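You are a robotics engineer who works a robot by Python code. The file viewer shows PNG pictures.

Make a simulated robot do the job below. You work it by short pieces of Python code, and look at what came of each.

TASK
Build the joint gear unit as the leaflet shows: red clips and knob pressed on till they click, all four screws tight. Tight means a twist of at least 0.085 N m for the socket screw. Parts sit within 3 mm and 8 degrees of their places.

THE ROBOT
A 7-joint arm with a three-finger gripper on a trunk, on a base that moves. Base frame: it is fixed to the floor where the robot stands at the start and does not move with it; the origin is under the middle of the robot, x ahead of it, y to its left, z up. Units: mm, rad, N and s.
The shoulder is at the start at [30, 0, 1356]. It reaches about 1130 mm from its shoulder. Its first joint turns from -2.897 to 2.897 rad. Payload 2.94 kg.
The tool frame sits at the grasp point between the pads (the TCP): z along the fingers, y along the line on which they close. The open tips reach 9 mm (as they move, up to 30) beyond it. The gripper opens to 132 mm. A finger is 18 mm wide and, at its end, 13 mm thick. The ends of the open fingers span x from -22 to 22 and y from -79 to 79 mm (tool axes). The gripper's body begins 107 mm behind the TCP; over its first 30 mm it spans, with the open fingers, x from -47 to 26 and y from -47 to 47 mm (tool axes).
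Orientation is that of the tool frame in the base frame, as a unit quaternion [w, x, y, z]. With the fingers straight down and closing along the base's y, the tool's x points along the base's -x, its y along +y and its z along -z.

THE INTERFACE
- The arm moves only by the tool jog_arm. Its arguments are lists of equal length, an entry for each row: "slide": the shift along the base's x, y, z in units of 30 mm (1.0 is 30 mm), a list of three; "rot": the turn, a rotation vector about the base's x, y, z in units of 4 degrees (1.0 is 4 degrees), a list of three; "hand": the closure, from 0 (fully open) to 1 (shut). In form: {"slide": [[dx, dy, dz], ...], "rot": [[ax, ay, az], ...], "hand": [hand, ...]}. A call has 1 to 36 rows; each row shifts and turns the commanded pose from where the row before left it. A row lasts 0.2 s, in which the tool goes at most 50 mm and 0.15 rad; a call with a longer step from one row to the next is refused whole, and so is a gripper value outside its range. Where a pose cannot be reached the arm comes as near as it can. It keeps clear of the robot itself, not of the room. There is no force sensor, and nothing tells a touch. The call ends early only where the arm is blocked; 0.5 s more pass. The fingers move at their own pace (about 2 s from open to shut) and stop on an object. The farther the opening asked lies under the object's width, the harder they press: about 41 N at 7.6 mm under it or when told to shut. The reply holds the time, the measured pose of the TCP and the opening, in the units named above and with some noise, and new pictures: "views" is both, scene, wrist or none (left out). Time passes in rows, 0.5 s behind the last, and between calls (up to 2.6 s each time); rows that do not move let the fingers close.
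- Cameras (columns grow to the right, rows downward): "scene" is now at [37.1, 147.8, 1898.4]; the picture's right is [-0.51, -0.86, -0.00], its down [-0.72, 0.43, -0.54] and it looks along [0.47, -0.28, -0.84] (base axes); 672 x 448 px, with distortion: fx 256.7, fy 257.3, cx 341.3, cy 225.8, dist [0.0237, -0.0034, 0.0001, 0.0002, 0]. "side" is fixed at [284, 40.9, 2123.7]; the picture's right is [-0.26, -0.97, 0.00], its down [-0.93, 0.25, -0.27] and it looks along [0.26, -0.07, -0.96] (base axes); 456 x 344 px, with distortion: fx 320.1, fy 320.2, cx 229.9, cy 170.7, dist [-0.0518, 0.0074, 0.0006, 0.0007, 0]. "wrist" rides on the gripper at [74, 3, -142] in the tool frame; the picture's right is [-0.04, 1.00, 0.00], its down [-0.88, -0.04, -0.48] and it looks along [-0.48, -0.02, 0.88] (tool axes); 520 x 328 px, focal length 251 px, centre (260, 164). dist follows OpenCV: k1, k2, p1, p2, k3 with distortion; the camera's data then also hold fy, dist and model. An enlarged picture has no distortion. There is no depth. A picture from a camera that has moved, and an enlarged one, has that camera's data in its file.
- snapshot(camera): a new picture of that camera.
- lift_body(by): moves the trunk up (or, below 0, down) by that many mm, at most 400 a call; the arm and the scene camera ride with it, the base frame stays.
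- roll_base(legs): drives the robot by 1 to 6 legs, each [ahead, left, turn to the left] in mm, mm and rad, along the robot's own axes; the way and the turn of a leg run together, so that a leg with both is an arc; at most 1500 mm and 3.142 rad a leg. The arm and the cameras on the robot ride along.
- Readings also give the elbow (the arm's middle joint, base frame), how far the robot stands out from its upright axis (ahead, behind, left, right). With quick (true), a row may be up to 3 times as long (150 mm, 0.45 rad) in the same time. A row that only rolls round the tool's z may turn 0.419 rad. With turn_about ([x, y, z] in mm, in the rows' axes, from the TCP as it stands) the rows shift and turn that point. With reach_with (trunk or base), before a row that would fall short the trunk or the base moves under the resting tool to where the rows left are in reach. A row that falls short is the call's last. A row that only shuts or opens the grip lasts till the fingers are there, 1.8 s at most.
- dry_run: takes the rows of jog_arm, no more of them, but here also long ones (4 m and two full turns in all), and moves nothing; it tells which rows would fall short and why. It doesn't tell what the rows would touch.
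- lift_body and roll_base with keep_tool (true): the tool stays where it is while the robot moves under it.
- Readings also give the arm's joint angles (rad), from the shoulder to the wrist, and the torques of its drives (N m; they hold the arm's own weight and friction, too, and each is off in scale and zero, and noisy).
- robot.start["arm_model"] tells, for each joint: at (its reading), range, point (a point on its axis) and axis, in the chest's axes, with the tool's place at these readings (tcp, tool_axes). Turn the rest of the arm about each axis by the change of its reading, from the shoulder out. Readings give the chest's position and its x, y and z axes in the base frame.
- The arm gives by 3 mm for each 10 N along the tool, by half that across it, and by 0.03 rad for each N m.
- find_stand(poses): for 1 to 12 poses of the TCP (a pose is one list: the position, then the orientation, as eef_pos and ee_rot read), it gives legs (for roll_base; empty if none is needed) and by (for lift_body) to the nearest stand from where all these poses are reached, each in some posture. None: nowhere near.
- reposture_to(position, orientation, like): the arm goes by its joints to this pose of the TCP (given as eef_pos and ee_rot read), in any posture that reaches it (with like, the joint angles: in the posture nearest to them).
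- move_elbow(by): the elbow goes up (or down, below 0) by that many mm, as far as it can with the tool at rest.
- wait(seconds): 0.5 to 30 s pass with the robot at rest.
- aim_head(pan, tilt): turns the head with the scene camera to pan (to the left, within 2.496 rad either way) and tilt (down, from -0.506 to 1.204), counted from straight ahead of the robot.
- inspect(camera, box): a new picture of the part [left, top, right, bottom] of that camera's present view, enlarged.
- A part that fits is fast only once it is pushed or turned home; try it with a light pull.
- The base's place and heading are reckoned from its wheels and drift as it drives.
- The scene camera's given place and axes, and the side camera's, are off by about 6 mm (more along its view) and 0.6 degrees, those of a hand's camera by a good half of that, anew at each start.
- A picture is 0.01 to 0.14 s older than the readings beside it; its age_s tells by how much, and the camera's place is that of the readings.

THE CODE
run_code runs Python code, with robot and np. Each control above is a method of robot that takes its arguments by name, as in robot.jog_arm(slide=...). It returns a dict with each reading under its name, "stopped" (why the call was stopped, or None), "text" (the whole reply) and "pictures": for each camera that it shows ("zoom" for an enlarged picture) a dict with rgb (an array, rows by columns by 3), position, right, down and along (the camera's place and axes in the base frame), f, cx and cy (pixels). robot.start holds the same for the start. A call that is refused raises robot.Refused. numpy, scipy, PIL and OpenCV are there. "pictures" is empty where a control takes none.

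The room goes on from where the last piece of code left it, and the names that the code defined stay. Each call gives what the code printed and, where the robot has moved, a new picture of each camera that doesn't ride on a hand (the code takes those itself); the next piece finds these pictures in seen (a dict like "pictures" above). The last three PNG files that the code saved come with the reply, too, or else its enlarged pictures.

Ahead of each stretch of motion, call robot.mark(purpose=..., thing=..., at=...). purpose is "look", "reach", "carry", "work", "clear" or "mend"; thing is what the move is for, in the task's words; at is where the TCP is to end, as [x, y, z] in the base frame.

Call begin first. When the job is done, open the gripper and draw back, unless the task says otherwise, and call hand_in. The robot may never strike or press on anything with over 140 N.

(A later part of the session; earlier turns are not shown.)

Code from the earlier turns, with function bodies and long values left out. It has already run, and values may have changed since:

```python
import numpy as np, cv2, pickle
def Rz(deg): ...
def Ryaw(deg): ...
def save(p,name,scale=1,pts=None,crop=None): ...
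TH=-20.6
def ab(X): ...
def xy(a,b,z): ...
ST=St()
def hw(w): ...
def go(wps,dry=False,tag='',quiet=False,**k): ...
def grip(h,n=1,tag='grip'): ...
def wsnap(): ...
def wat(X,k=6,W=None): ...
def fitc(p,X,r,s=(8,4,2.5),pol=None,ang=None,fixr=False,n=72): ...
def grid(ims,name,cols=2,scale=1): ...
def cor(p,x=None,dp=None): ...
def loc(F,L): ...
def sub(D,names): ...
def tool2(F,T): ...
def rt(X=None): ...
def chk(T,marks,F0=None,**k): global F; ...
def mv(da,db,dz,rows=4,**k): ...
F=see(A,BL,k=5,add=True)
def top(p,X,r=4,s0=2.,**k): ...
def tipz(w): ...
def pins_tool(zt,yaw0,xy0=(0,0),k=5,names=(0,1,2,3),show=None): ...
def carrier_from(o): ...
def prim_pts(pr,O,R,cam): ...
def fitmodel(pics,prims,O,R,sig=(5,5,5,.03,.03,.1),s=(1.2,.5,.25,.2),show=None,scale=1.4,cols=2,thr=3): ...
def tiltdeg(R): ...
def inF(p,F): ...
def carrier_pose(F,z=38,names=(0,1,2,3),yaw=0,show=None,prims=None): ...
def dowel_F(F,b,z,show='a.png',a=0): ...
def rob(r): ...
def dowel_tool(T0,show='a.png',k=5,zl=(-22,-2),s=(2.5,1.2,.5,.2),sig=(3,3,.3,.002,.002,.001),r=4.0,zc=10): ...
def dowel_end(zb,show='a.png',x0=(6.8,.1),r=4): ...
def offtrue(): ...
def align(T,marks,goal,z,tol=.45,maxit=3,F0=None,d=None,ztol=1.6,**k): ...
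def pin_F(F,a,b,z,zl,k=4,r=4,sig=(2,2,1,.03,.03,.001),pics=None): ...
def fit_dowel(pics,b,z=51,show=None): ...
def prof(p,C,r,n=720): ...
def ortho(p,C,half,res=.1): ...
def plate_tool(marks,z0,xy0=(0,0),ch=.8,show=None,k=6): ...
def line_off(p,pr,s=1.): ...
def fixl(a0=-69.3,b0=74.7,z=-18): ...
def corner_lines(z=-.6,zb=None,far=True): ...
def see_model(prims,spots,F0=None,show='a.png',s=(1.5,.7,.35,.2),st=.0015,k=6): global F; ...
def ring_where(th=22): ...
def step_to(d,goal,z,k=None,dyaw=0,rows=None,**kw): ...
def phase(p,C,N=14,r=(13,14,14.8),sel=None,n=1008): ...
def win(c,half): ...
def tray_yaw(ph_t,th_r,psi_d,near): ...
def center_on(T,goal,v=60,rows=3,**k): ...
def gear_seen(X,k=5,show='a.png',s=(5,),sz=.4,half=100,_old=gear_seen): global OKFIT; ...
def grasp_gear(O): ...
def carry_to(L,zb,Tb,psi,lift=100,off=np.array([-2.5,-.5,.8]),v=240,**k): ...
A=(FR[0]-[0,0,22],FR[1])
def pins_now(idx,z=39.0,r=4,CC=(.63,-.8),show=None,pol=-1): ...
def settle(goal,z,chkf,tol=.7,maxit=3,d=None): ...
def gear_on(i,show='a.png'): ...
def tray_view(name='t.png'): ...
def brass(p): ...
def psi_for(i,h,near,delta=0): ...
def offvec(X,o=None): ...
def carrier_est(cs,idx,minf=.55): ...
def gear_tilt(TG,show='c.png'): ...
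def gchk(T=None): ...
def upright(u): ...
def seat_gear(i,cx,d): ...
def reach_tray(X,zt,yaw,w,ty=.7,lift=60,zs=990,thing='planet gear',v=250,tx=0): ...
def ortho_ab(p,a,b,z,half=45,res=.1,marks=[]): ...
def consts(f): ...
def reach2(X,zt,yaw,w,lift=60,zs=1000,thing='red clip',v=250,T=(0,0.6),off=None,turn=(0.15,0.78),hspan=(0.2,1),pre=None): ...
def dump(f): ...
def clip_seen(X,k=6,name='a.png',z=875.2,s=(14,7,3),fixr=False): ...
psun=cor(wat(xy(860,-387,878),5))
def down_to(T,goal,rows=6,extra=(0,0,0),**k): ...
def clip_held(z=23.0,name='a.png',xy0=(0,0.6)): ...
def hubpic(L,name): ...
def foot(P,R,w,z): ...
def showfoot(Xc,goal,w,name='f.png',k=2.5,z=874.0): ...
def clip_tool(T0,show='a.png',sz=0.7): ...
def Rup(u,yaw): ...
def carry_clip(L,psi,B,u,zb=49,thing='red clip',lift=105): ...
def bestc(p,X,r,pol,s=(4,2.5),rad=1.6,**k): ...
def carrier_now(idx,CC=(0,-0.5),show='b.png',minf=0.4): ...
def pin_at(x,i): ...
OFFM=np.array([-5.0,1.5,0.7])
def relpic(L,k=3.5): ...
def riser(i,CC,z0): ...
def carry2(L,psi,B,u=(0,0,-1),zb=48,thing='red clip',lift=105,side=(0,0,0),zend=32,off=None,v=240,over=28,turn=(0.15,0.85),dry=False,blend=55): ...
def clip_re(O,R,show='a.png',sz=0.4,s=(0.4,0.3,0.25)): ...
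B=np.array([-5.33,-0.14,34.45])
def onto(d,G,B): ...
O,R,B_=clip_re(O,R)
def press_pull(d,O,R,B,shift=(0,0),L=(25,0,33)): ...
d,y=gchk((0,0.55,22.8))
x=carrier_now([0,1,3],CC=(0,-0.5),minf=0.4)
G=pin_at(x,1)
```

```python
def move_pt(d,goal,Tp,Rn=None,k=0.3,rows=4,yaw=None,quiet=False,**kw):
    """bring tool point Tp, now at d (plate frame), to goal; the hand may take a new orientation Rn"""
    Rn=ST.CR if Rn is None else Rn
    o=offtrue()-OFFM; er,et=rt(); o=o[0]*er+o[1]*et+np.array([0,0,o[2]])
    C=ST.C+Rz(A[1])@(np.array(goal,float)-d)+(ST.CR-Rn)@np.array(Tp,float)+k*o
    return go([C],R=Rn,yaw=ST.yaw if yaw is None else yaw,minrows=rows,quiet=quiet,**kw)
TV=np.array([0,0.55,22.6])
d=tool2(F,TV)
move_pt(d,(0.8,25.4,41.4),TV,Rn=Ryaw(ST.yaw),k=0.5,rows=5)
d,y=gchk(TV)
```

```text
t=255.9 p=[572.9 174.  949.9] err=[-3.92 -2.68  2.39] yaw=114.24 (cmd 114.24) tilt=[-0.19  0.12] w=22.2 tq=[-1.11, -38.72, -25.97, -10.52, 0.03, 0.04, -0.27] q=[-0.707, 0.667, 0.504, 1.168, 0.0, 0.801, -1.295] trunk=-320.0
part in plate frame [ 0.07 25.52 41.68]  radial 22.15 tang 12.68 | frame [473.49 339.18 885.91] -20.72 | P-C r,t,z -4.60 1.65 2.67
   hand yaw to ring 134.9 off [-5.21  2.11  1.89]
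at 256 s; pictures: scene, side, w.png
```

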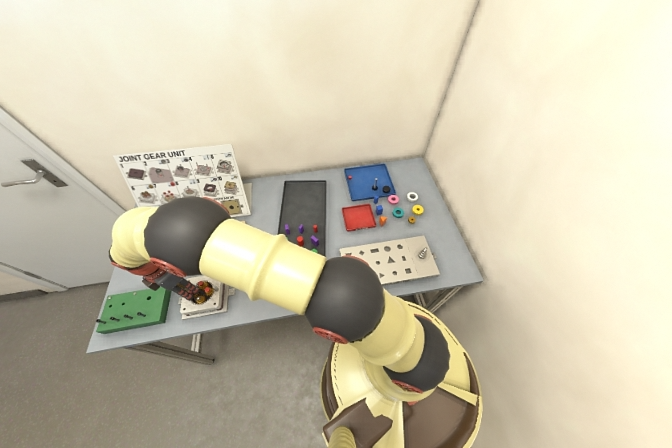

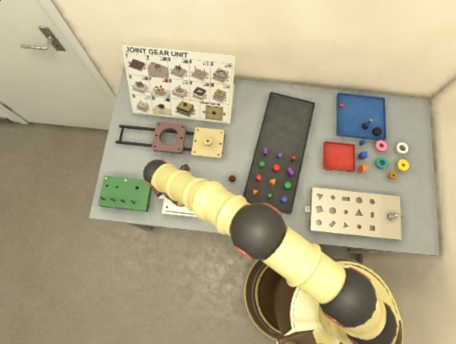

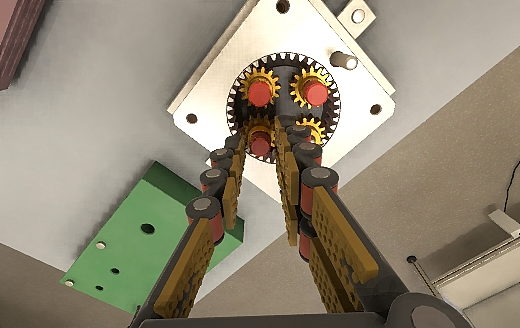

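```python
grip(hw(6))
robot.mark(purpose='work',thing='red clip',at=(ST.p+np.array([0,0,3])).round(1).tolist())
d0,y=gchk(TV); pp=relpic((12,0,33),4)
Cn=ST.C.copy()
go([Cn+np.array([0,0,4.5])],minrows=3)
d,y=gchk(TV); pq=relpic((12,0,33),4)
grid([pp,pq],'g.png',1,1.6)
riser(0,(0,-1),41.6); riser(3,(-0.5,0),41.6)
```

```text
grip t=257.4 p=[573.1 173.8 949.8] err=[-3.72 -2.88  2.29] yaw=114.08 (cmd 114.24) tilt=[-0.03  0.16] w=13.5 tq=[-1.18, -38.33, -24.71, -9.43, 0.06, 0.48, -0.27] q=[-0.707, 0.665, 0.506, 1.169, 0.002, 0.798, -1.295] trunk=-320.0
part in plate frame [ 0.25 25.39 41.63]  radial 22.15 tang 12.42 | frame [473.38 339.82 886.11] -20.83 | P-C r,t,z -4.16 1.76 2.83
   hand yaw to ring 134.9 off [-5.3   1.85  1.85]
 t=258.5 p=[571.1 175.2 953.5] err=[-5.72 -1.48  1.49] yaw=114.08 (cmd 114.24) tilt=[0.06 0.1 ] w=13.5 tq=[-1.83, -40.85, -28.89, -12.16, -0.01, 0.15, -0.24] q=[-0.707, 0.656, 0.506, 1.175, 0.005, 0.798, -1.299] trunk=-320.0
part in plate frame [-0.06 24.85 44.89]  radial 21.52 tang 12.43 | frame [472.62 339.56 886.02] -20.76 | P-C r,t,z -5.45 2.31 1.50
   hand yaw to ring 134.9 off [-5.96  1.84  0.61]
 pin 0 by size [25.6  -2.09 44.31] 0.97
 pin 3 by size [ -1.16 -27.91  42.16] 0.86
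at 259 s; pictures: scene, side, w.png, g.png
```

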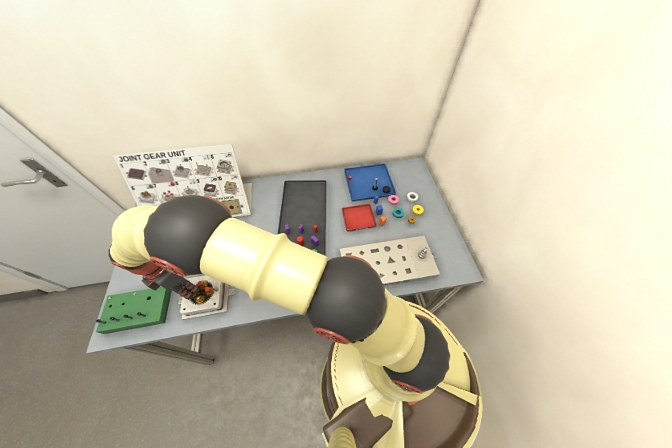

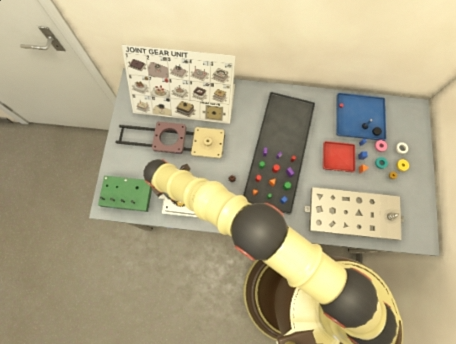

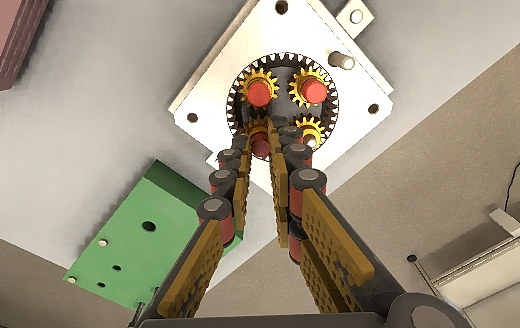

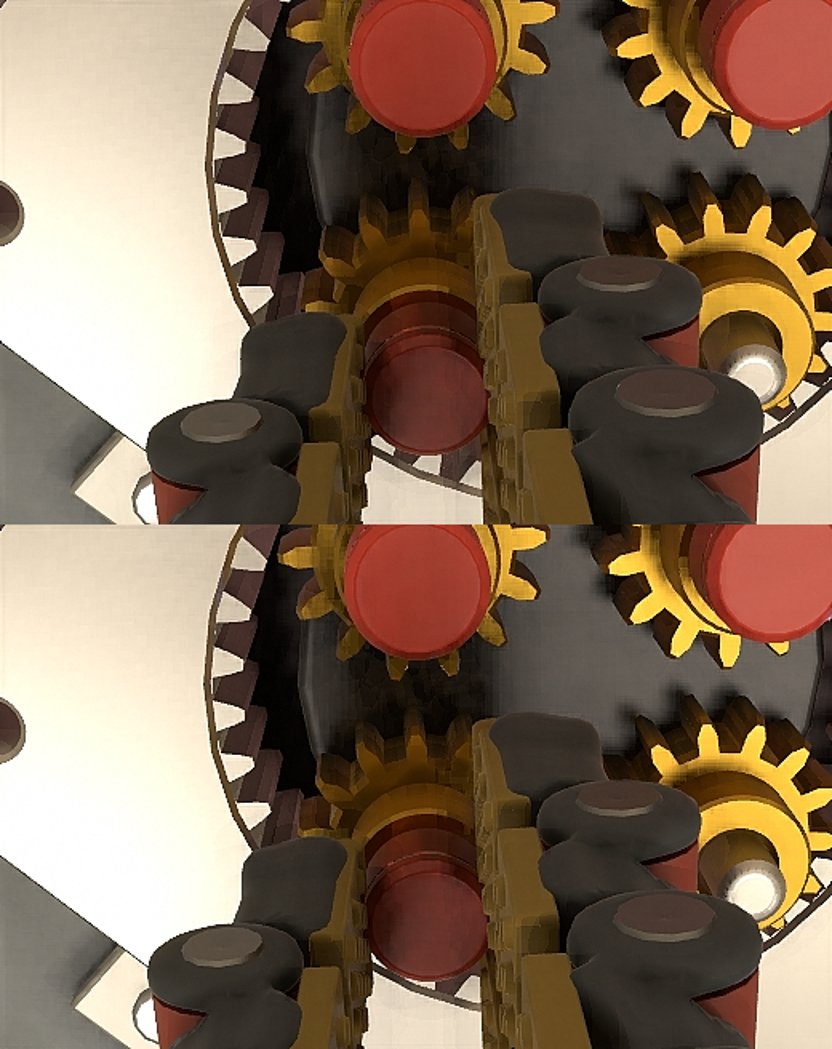

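```python
go([Cn+np.array([0,0,-0.3])],minrows=2,quiet=True)
robot.mark(purpose='clear',thing='red clip',at=(ST.p+np.array([0,0,60])).round(1).tolist())
grip(hw(22))
d,y=gchk(TV)
XC=carrier_now([0,1,3],CC=(0,-0.5),minf=0.5,show=None)
X2=xy(945.4,-283.3,0)
ok=reach_tray(X2,915,TH+108,40,tx=-5.8,ty=-9,lift=65,zs=1000,thing='red clip')
c2,T2,p=clip_seen(X2,name=None)
showfoot(c2['X'],(-5.8,-9),40,k=2.5)
```

```text
grip t=261.5 p=[572.3 175.6 949.4] err=[-4.52 -1.08  2.19] yaw=114.08 (cmd 114.24) tilt=[-0.23  0.28] w=21.8 tq=[-1.36, -38.01, -25.46, -10.52, -0.03, 0.15, -0.3] q=[-0.707, 0.668, 0.504, 1.164, 0.002, 0.801, -1.295] trunk=-320.0
part in plate frame [ 0.3  25.92 40.65]  radial 22.64 tang 12.63 | frame [472.44 339.83 886.22] -20.84 | P-C r,t,z -4.05 2.82 2.26
   hand yaw to ring 134.9 off [-4.71  2.09  1.17]
  pin 0 [26.46 -0.64 41.6 ] 1.0
  pin 1 [ 0.79 25.95 41.6 ] 0.96
  pin 3 [ -0.16 -26.35  41.6 ] 0.81
carrier [ 0.36 -0.19 -1.  ] 3
 t=267.8 p=[ 774.5 -605.7  917.8] err=[-5.72 -3.1   3.5 ] yaw=87.25 (cmd 87.40) tilt=[0. 0.] w=39.8 tq=[-2.12, -45.34, -27.8, -11.73, 0.07, 0.17, -0.3] q=[0.421, 1.068, 0.295, 0.75, 0.003, 1.023, -1.953] trunk=-320.0
clip ab [ 946.02 -284.49  875.2 ] r 7.49 frac 0.99 rms 0.02 tool [ -7.14 -10.61  42.84] P-C [-5.76 -3.18  3.73]
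at 268 s; pictures: scene, side, w.png, f.png
```

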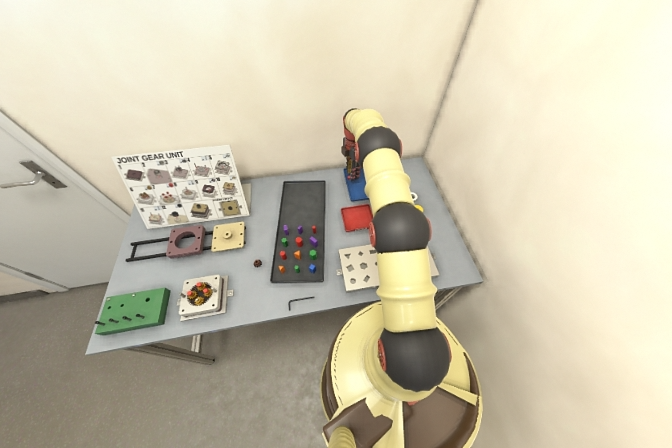

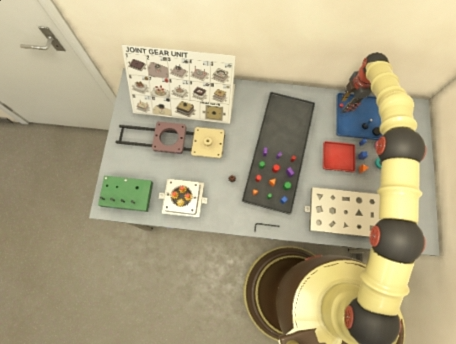

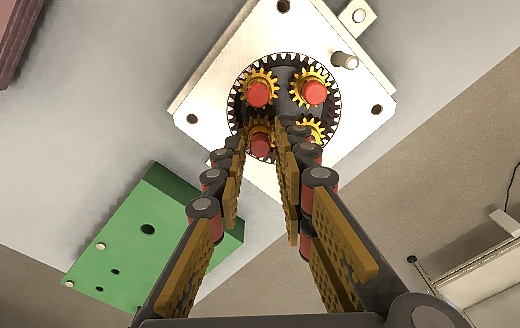

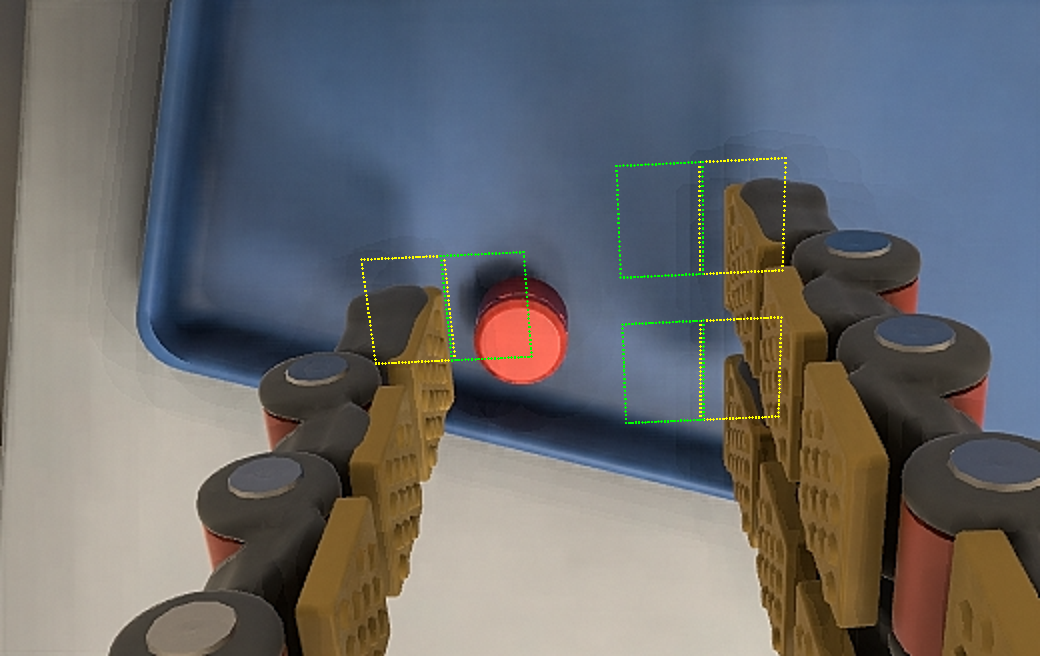

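```python
down_to(T2,(-6.0,-9,22.8),rows=6,extra=(-0.5,-0.4,0.6))
c2,T2,p=clip_seen(c2['X'],name='b.png',k=4)
```

```text
t=269.2 p=[ 776.4 -603.9  898.5] err=[-4.98 -1.96  3.64] yaw=87.25 (cmd 87.40) tilt=[0. 0.] w=39.8 tq=[-0.66, -44.11, -27.16, -12.44, -0.07, 0.03, -0.31] q=[0.417, 1.1, 0.295, 0.735, 0.003, 1.007, -1.95] trunk=-320.0
clip ab [ 945.75 -285.63  875.2 ] r 7.47 frac 1.00 rms 0.03 tool [-4.06 -8.48 23.45] P-C [-5.31 -1.83  3.77]
at 269 s; pictures: scene, side, b.png
```

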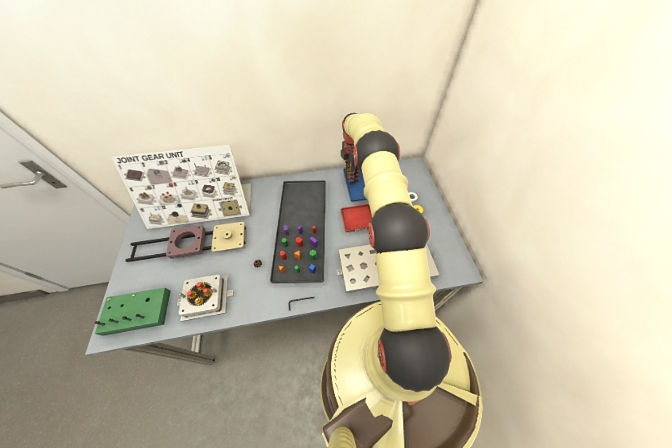

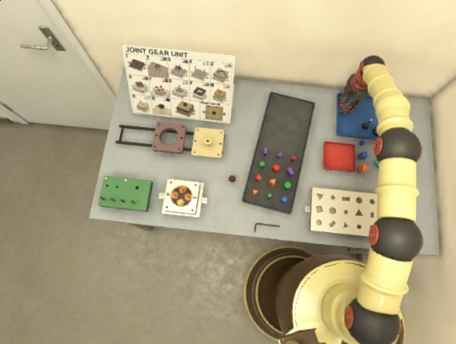

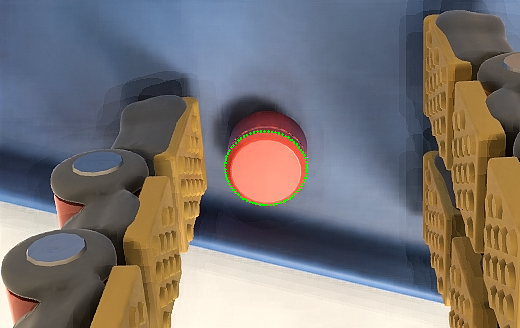

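```python
down_to(T2,(-5.6,-8.5,22.7),rows=2,quiet=True)
grip(hw(7))
O,R,B=clip_tool((-5.5,0.2,22.8))
```

```text
grip t=271.2 p=[ 777. -604.  897.] err=[-4.3  -0.52  2.89] yaw=87.25 (cmd 87.40) tilt=[0.08 0.08] w=14.8 tq=[-0.88, -45.52, -27.85, -11.51, 0.05, 0.14, -0.33] q=[0.417, 1.108, 0.29, 0.726, 0.003, 1.012, -1.951] trunk=-320.0
clip rim [-5.42  0.31 21.75] bottom [-5.46  0.18 31.35] tilt [0.2  0.75] 0.99 0.025
at 271 s; pictures: scene, side, a.png
```

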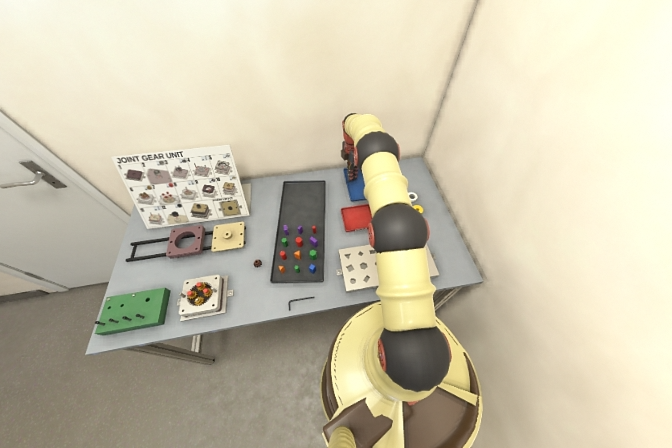

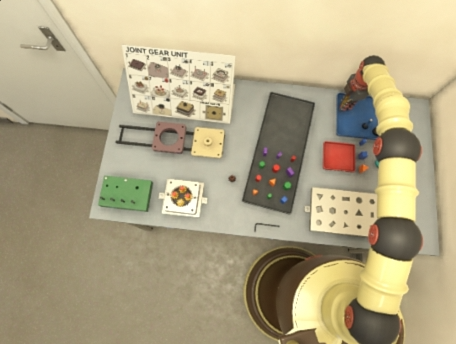

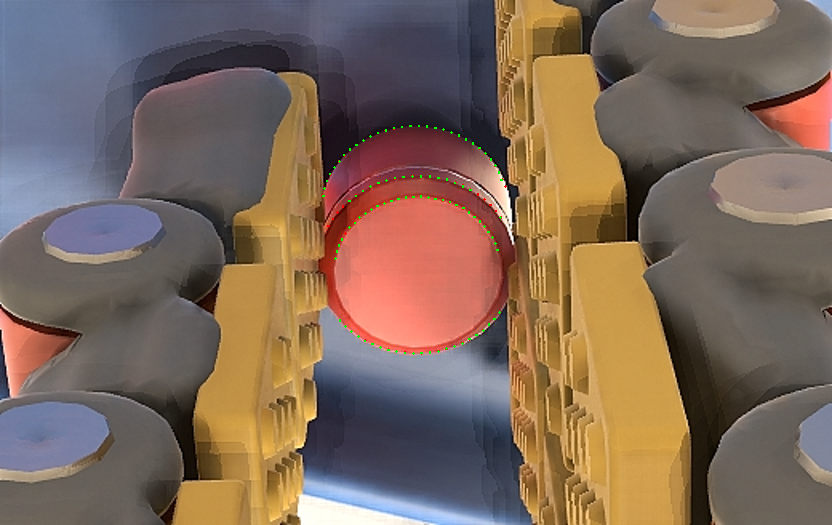

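```python
G=pin_at(XC,2); print(G)
carry2(G,45,B,R[:,2],zb=48,over=34)
O,R,B_=clip_re(O,R)
d,y=gchk(B)
print('clip tilt in room',tiltdeg(ST.W['Rt']@R))
x=carrier_now([0,1,2,3],CC=(0.3,-0.2),minf=0.4); print(pin_at(x,2))
```

```text
[-25.63   0.26]
 t=276.8 p=[533.6 159.9 962. ] err=[-4.49  0.44  0.21] yaw=24.24 (cmd 24.24) tilt=[0.58 0.59] w=14.8 tq=[-1.58, -35.43, -27.04, -9.78, 0.04, 0.08, -0.21] q=[-0.721, 0.541, 0.571, 1.278, 0.023, 0.747, 0.269] trunk=-320.0
clip rim [-5.51  0.27 21.92] bottom [-5.59  0.22 31.52] tilt [0.47 0.32] 0.98 0.05 84
part in plate frame [-25.57   2.23  46.52]  radial -10.31 tang 23.51 | frame [471.62 339.2  885.13] -20.92 | P-C r,t,z -3.27 3.80 1.18
   hand yaw to ring 45.1 off [-3.18  2.37  1.23]
clip tilt in room [ 0.08 -0.44]
  pin 0 [27.17 -0.49 41.6 ] 0.22
  pin 1 [ 1.51 26.06 41.6 ] 1.0
  pin 2 [-25.35   0.18  39.  ] 0.29
  pin 3 [  0.68 -26.14  41.6 ] 0.89
carrier [ 1.09 -0.04 -0.9 ] 2
[-24.9    0.36]
at 277 s; pictures: scene, side, a.png, w.png, b.png
```

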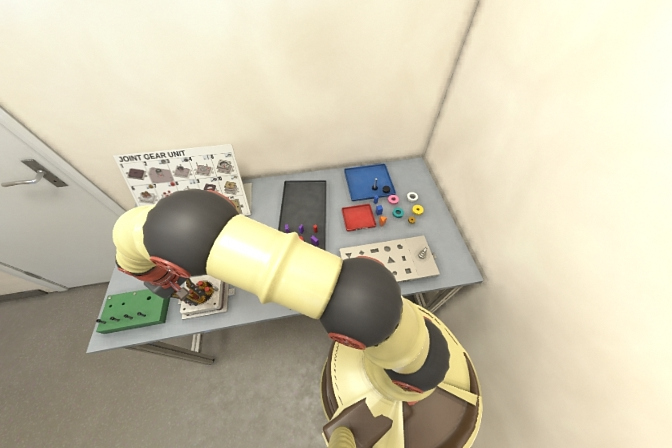

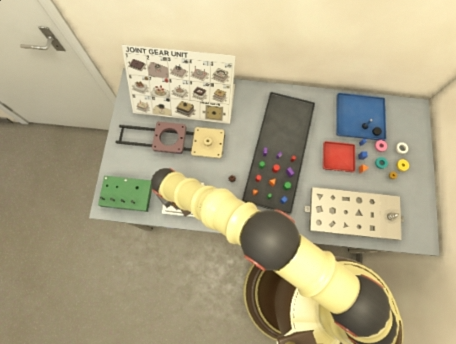

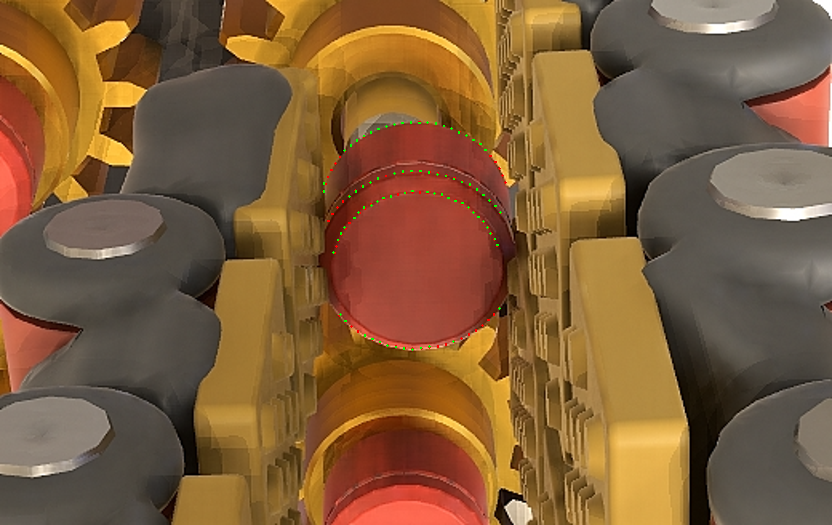

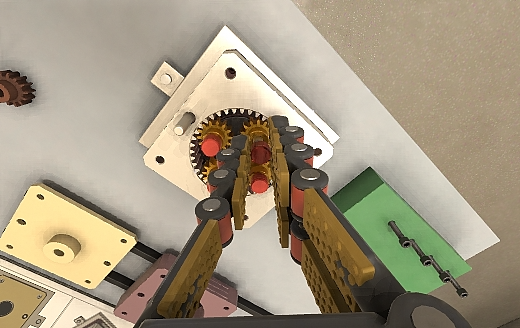

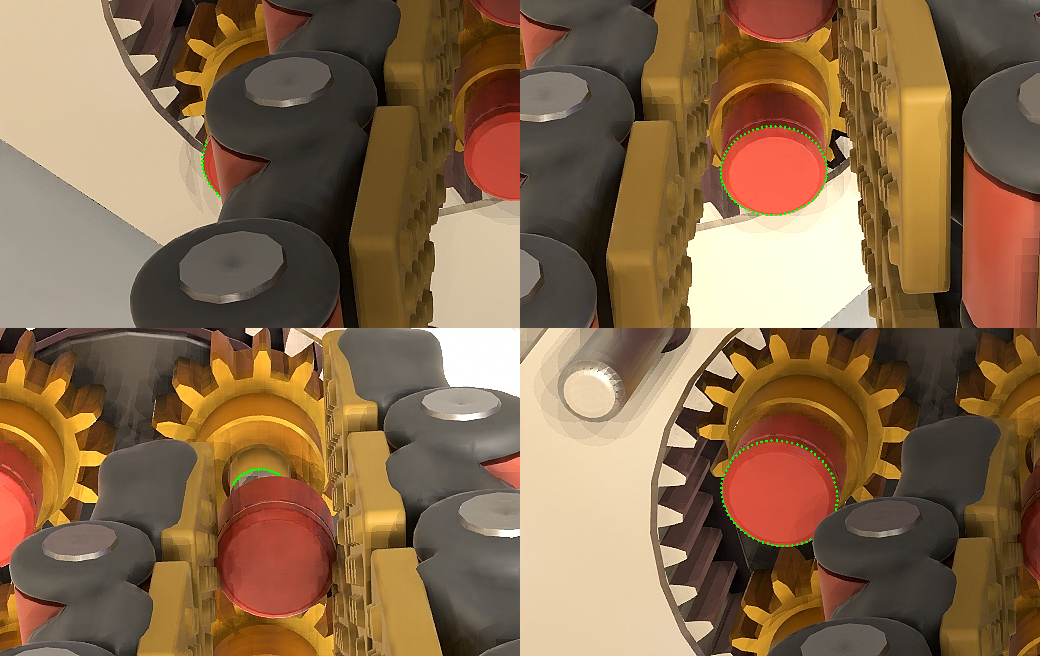

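```python
G=np.array([-25.25,0.2])
step_to(d,G,41.3,k=0.5,R=ST.CR)
d,y=gchk(B)
x=carrier_now([1,3],CC=(1,0),minf=0.4,show=None); G=pin_at(x,2)+np.array([-0.25,-0.1]); print(G,len(ST.prs))
d,ok=onto(d,G,B)
O,R,B_=clip_re(O,R)
```

```text
t=278.4 p=[536.6 156.5 960.5] err=[-1.48 -1.87  3.66] yaw=24.24 (cmd 24.24) tilt=[0.71 0.5 ] w=14.8 tq=[-1.17, -34.82, -24.72, -9.93, 0.11, 0.01, -0.33] q=[-0.716, 0.541, 0.574, 1.279, 0.024, 0.738, 0.264] trunk=-320.0
part in plate frame [-23.37  -1.08  43.05]  radial -12.20 tang 19.96 | frame [473.72 340.2  886.73] -20.85 | P-C r,t,z -2.67 -0.26 4.24
   hand yaw to ring 45.1 off [-4.41 -0.36  2.7 ]
  pin 1 [ 1.55 26.05 41.6 ] 0.97
  pin 3 [  0.67 -26.17  41.6 ] 0.74
carrier [ 1.11 -0.06 -0.95] 2
[-25.14   0.27] 4
clip rim [-5.56  0.27 22.01] bottom [-5.62  0.23 31.61] tilt [0.36 0.29] 0.99 0.046 90
at 278 s; pictures: scene, side, w.png, a.png
```

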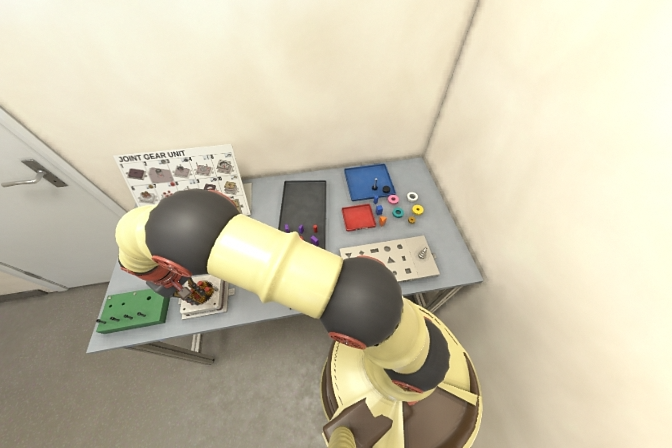

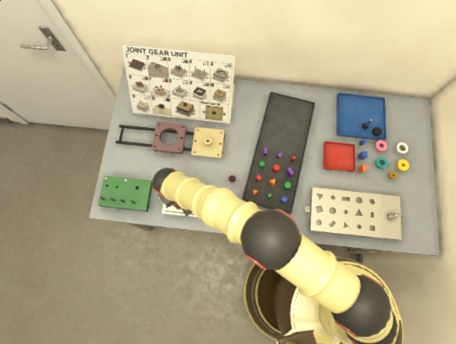

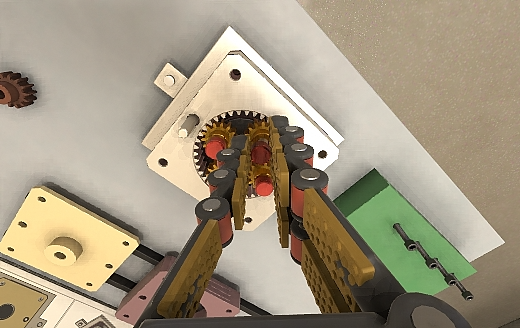

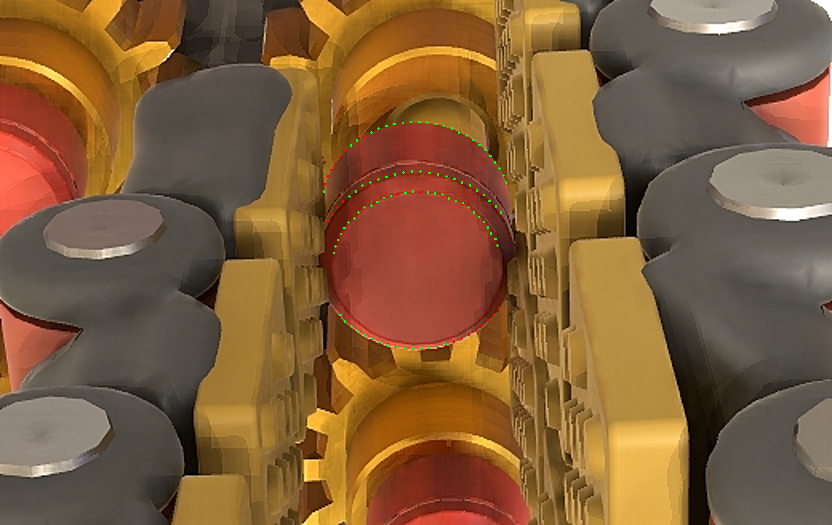

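```python
step_to(d,G,41.3,k=0.6,R=ST.CR,rows=3)
d,y=gchk(B)
d,ok=onto(d,G,B)
O,R,B_=clip_re(O,R)
```

```text
t=279.2 p=[534.4 157.6 959.4] err=[-3.5  -2.04  3.11] yaw=24.24 (cmd 24.24) tilt=[0.71 0.5 ] w=14.8 tq=[-1.16, -35.81, -24.84, -9.71, 0.06, 0.05, -0.32] q=[-0.717, 0.545, 0.574, 1.278, 0.024, 0.738, 0.265] trunk=-320.0
part in plate frame [-24.35   0.04  41.76]  radial -11.64 tang 21.39 | frame [472.31 339.49 886.51] -20.89 | P-C r,t,z -4.05 0.88 3.32
   hand yaw to ring 45.1 off [-4.56 -0.02  1.96]
 t=280.4 p=[534.7 158.2 949.5] err=[-3.03 -1.59  1.72] yaw=24.24 (cmd 24.24) tilt=[0.69 0.62] w=14.8 tq=[-0.35, -36.15, -25.56, -9.35, 0.12, -0.07, -0.4] q=[-0.717, 0.559, 0.578, 1.271, 0.024, 0.73, 0.265] trunk=-320.0
part in plate frame [-24.55   0.73  33.4 ]  radial -11.14 tang 21.89 | frame [472.32 339.37 885.61] -20.86 | P-C r,t,z -3.63 1.07 2.56
   hand yaw to ring 45.2 off [-3.94  0.25  2.12]
clip rim [-5.53  0.29 21.86] bottom [-5.59  0.24 31.46] tilt [0.37 0.31] 0.99 0.048 98
at 280 s; pictures: scene, side, w.png, a.png
```

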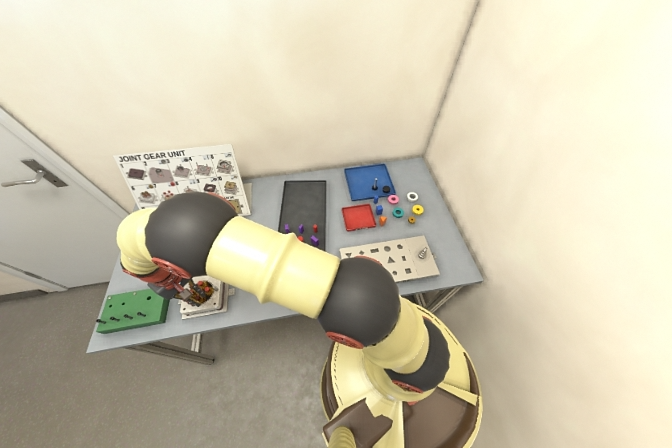

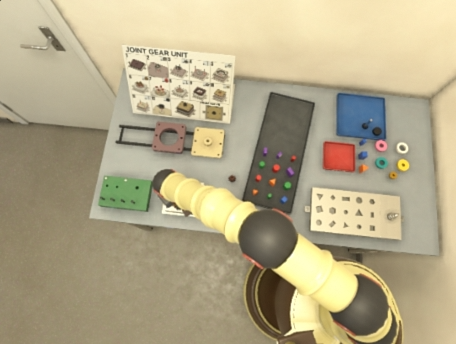

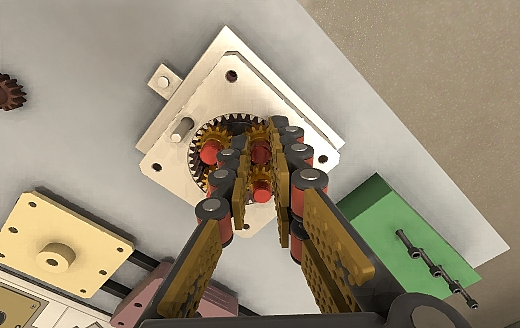

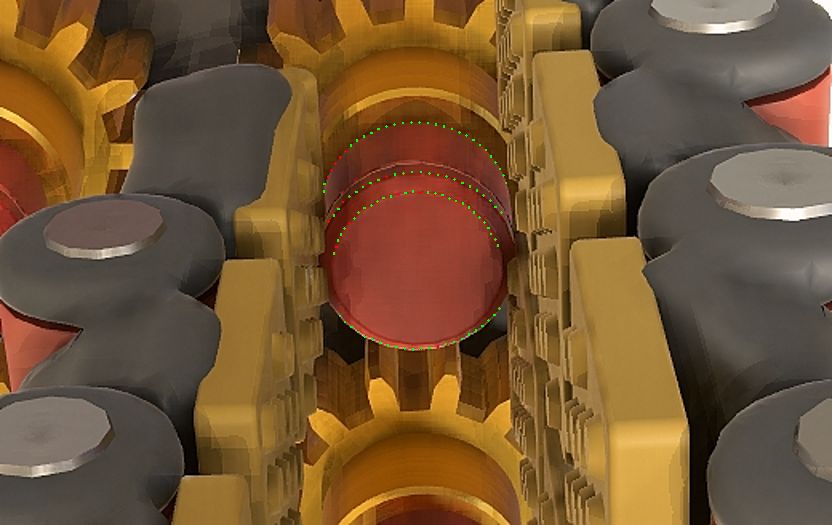

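```python
o=offtrue()[2]
C0=ST.C+np.array([0,0,(32-d[2])+o])
go([C0+np.array([0,0,-8.8])],minrows=5,R=ST.CR)
O,R,B_=clip_re(O,R,show=None); d,y=gchk(B); pp=relpic((5,-8,33),4)
C1=C0+Rz(A[1])@np.array([-0.7,-0.5,0])
go([C1+np.array([0,0,2.6])],minrows=4,R=ST.CR)
O,R,B_=clip_re(O,R,show=None); d,y=gchk(B); pq=relpic((5,-8,33),4)
grid([pp,pq],'g.png',1,1.6)
riser(1,(1,0),41.6); riser(3,(0.5,0),41.6)
```

```text
t=281.6 p=[534.1 159.7 949.3] err=[-3.63 -0.09  9.6 ] yaw=24.24 (cmd 24.24) tilt=[0.6  0.48] w=14.8 tq=[0.07, -28.63, -21.26, -8.34, 0.02, -1.36, -0.34] q=[-0.719, 0.567, 0.576, 1.264, 0.023, 0.73, 0.269] trunk=-320.0
clip rim [-5.49  0.3  21.79] bottom [-5.55  0.2  31.39] tilt [0.35 0.6 ] 0.99 0.052 95
part in plate frame [-25.32   0.85  31.92]  radial -11.40 tang 22.62 | frame [472.58 339.81 885.89] -20.91 | P-C r,t,z -3.37 1.92 9.42
   hand yaw to ring 45.1 off [-4.26  1.03  8.71]
 t=282.8 p=[534.2 157.6 951.3] err=[-2.69 -1.97  0.2 ] yaw=24.24 (cmd 24.24) tilt=[0.8  0.64] w=14.8 tq=[-1.86, -39.26, -27.01, -10.33, 0.09, 0.38, -0.2] q=[-0.717, 0.55, 0.579, 1.279, 0.026, 0.726, 0.264] trunk=-320.0
clip rim [-5.44  0.29 21.67] bottom [-5.51  0.15 31.27] tilt [0.4  0.81] 0.99 0.048 92
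part in plate frame [-25.28  -0.32  34.52]  radial -12.37 tang 22.05 | frame [472.94 339.32 886.04] -20.89 | P-C r,t,z -3.91 0.22 0.78
   hand yaw to ring 45.2 off [-4.46 -0.02 -0.08]
 pin 1 by size [ 2.01 26.09 42.34] 1.0
 pin 3 by size [  1.26 -26.63  42.81] 0.78
at 283 s; pictures: scene, side, w.png, g.png
```

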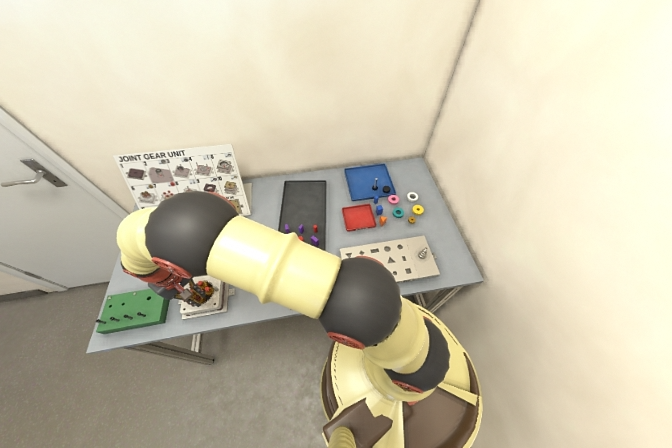

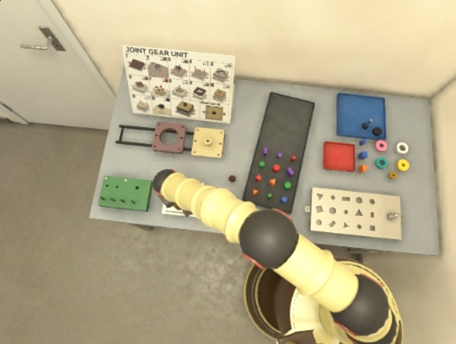

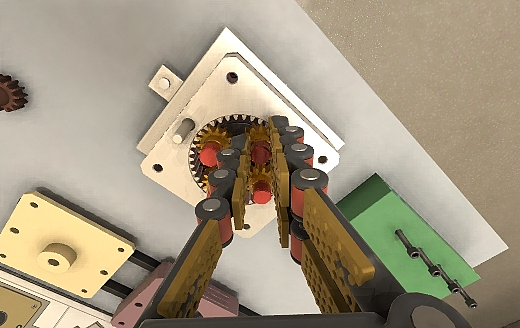

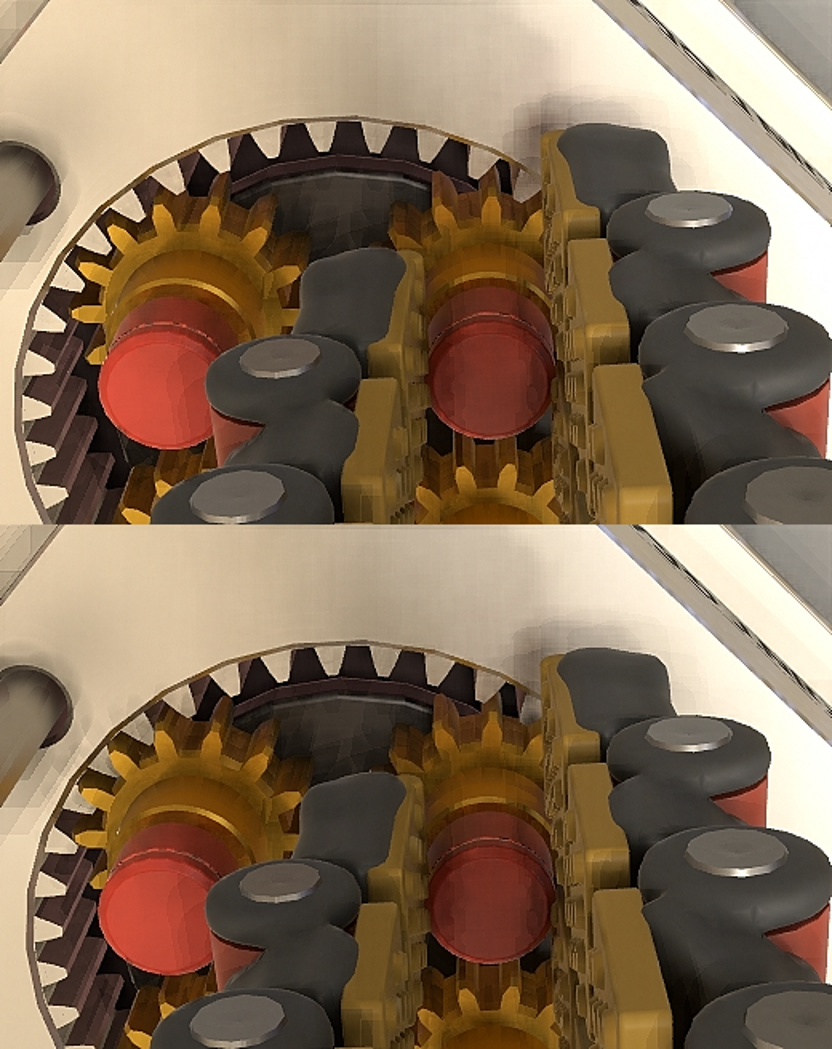

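```python
go([C1+np.array([0,0,-1.8])],minrows=2,quiet=True,R=ST.CR)
robot.mark(purpose='clear',thing='red clip',at=(ST.p+np.array([0,0,60])).round(1).tolist())
grip(hw(22))
CAPPED={0,1,2,3}
d,y=gchk(B)
XC=carrier_now([1,2,3],CC=(0.7,0),minf=0.5,show='b.png')
for i in (1,2,3): riser(i,(0.7,0),41.6)
XS=xy(859.6,-386.6,0)
ok=reach_tray(XS,975,TH+45,26,tx=0,ty=1.0,lift=65,zs=1015,thing='sun gear')
W=wsnap(); save(W,'w.png',2)
pt=cor(wat(np.r_[XS[:2],932],6)); pg=cor(wat(np.r_[XS[:2],878],6))
grid([pt,pg],'g.png',2)
dump(phase); dump(win)
```

```text
grip t=284.4 p=[532.8 156.7 950.1] err=[-4.09 -2.87  3.4 ] yaw=24.37 (cmd 24.24) tilt=[0.8  0.64] w=22.3 tq=[-0.99, -35.92, -24.47, -9.17, 0.01, -0.11, -0.25] q=[-0.717, 0.555, 0.581, 1.276, 0.026, 0.723, 0.262] trunk=-320.0
part in plate frame [-25.07  -0.66  32.41]  radial -12.60 tang 21.68 | frame [471.8  339.99 886.11] -20.87 | P-C r,t,z -4.05 1.14 3.18
   hand yaw to ring 45.2 off [-4.72 -0.4   2.2 ]
  pin 1 [ 0.92 25.37 41.6 ] 1.0
  pin 2 [-25.43  -0.53  41.6 ] 0.92
  pin 3 [  0.46 -26.93  41.6 ] 0.57
carrier [ 0.65 -0.77 -0.51] 3
 pin 1 by size [ 1.04 25.49 41.36] 1.0
 pin 2 by size [-25.41  -0.5   41.52] 0.92
 pin 3 by size [ -0.05 -27.06  42.55] 0.54
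 t=290.8 p=[ 670.4 -665.9  978.5] err=[-2.83 -1.27  4.2 ] yaw=24.49 (cmd 24.40) tilt=[-0.09 -0.14] w=25.6 tq=[-0.33, -40.49, -26.23, -11.69, 0.03, 0.07, -0.37] q=[0.553, 0.764, 0.426, 1.014, 0.002, 0.93, -0.99] trunk=-320.0
phase : np .arange|self n call:1 360 op* n op/ store_fast_load_fast:an, sel pop_jump_if_not_none:to L1 np .ones|self n call:1 jump_forward:to L2 sel an call:1 =>w
 0 =>z
 r get_iter: for_iter:to L4 =>ri
 prof p, C ri, n call:4 store_fast_load_fast:v, v None None build_slice: 0 build_tuple:2 binary_subscr: 0.6 op* v None None build_slice: 1 build_tuple:2 binary_subscr: 0.6 op* op+ v None None build_slice: 2 build_tuple:2 binary_subscr: 0.2 op* op- =>v
 0 ('uniform_filter1d',) import_name:scipy.ndimage import_from:uniform_filter1d =>uniform_filter1d
 pop_top:
 v, uniform_filter1d v, n N op// 'wrap' ('mode',) call_kw:3 op- store_fast_load_fast:v, z w, v op* np .exp|self 1j np .radians|self an call:1 op* N op* call:1 op* .sum|self call:0 w .sum|self call:0 op/ op+= =>z
 jump_backward:to L3 end_for: pop_top:
 np .degrees|self np .angle|self z call:1 call:1 N op/ abs z call:1 len r call:1 op/ build_tuple:2 return_value: 

win : c half build_tuple:2 <code object f at 0x7f10fc698810, file "code74", line 14> make_function: set_function_attribute:closure =>f
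 f return_value:
at 291 s; pictures: scene, side, b.png, w.png, g.png
```

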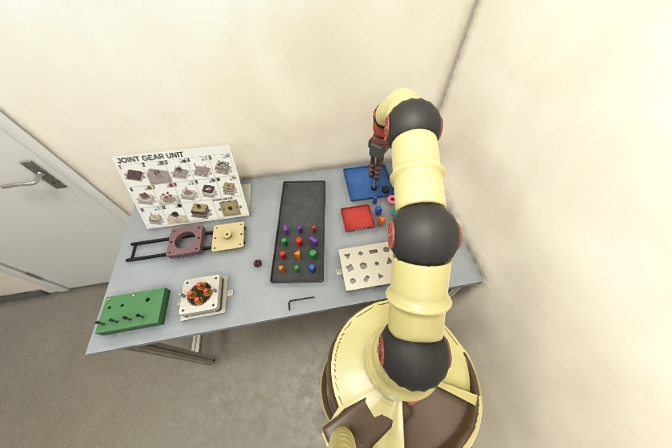

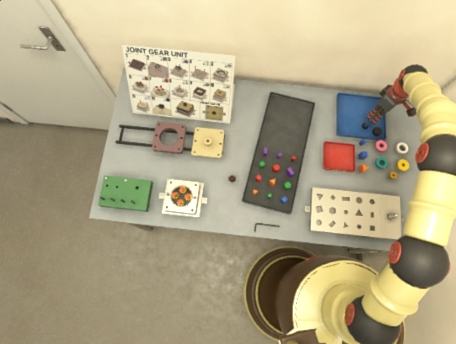

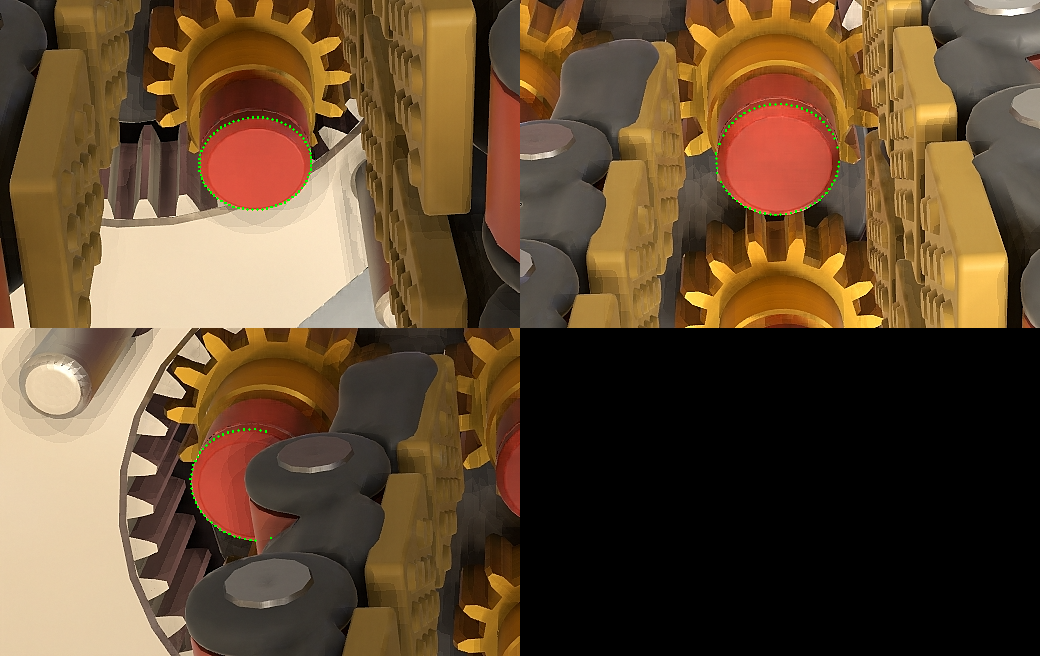

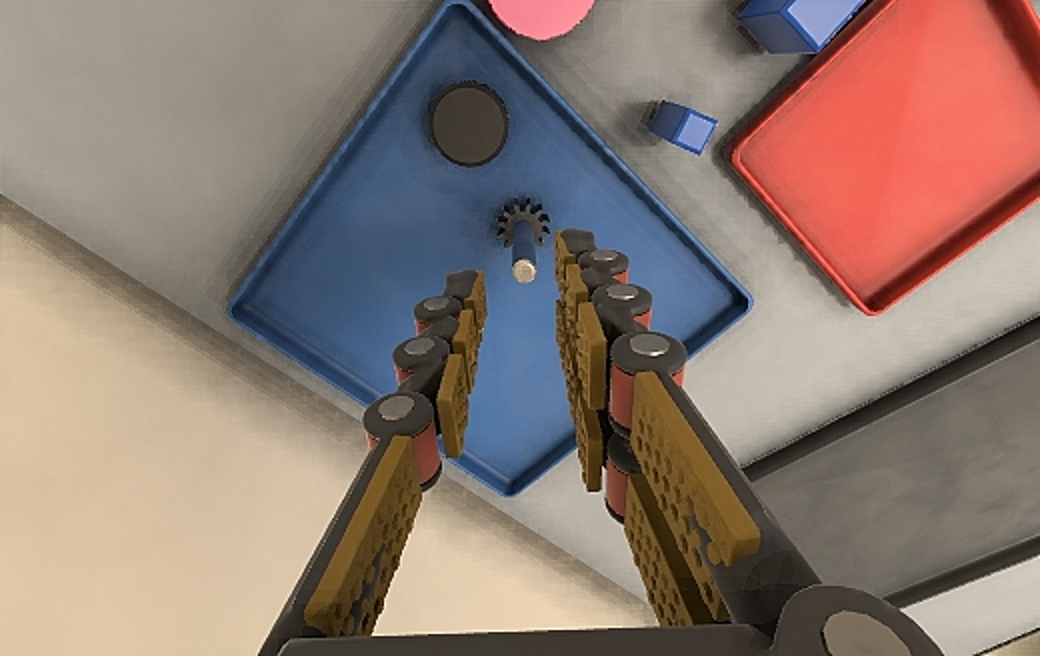

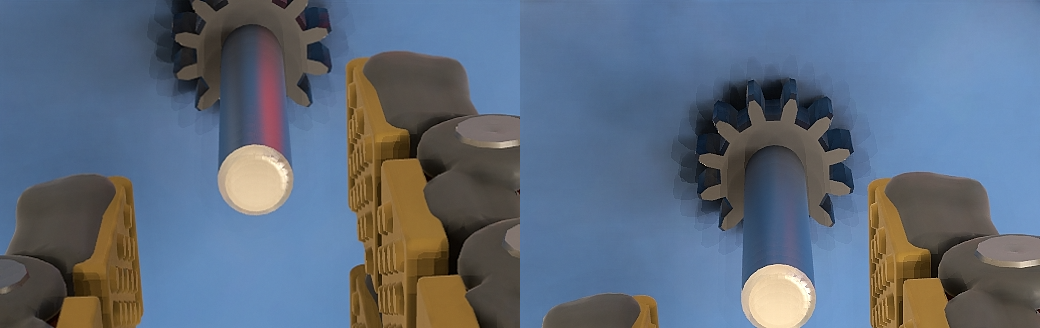

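```python
ct=fitc(pt,np.r_[XS[:2],932.5],5,s=(14,7,3),pol=(-1,-0.6,0.3)); 
Xs=pt['position']+(ct['X']-pt['position'])*5/ct['r']; print(ab(ct['X']),ct['r'],ct['frac'],'scaled',ab(Xs))
o1=ortho_ab(pg,*ab(Xs)[:2],877.7,half=20,res=0.05); o2=ortho_ab(psun,859.6,-386,877.7,half=20,res=0.05)
grid([o1,o2],'o.png',2,0.8)
pk=cor(wat(xy(842,-436,882),5)); save(pk,'k.png',1.6)
```

```text
[ 860.38 -386.56  932.5 ] 4.995510535271917 1.0 scaled [ 860.43 -386.52  932.33]
at 291 s; pictures: o.png, k.png
```

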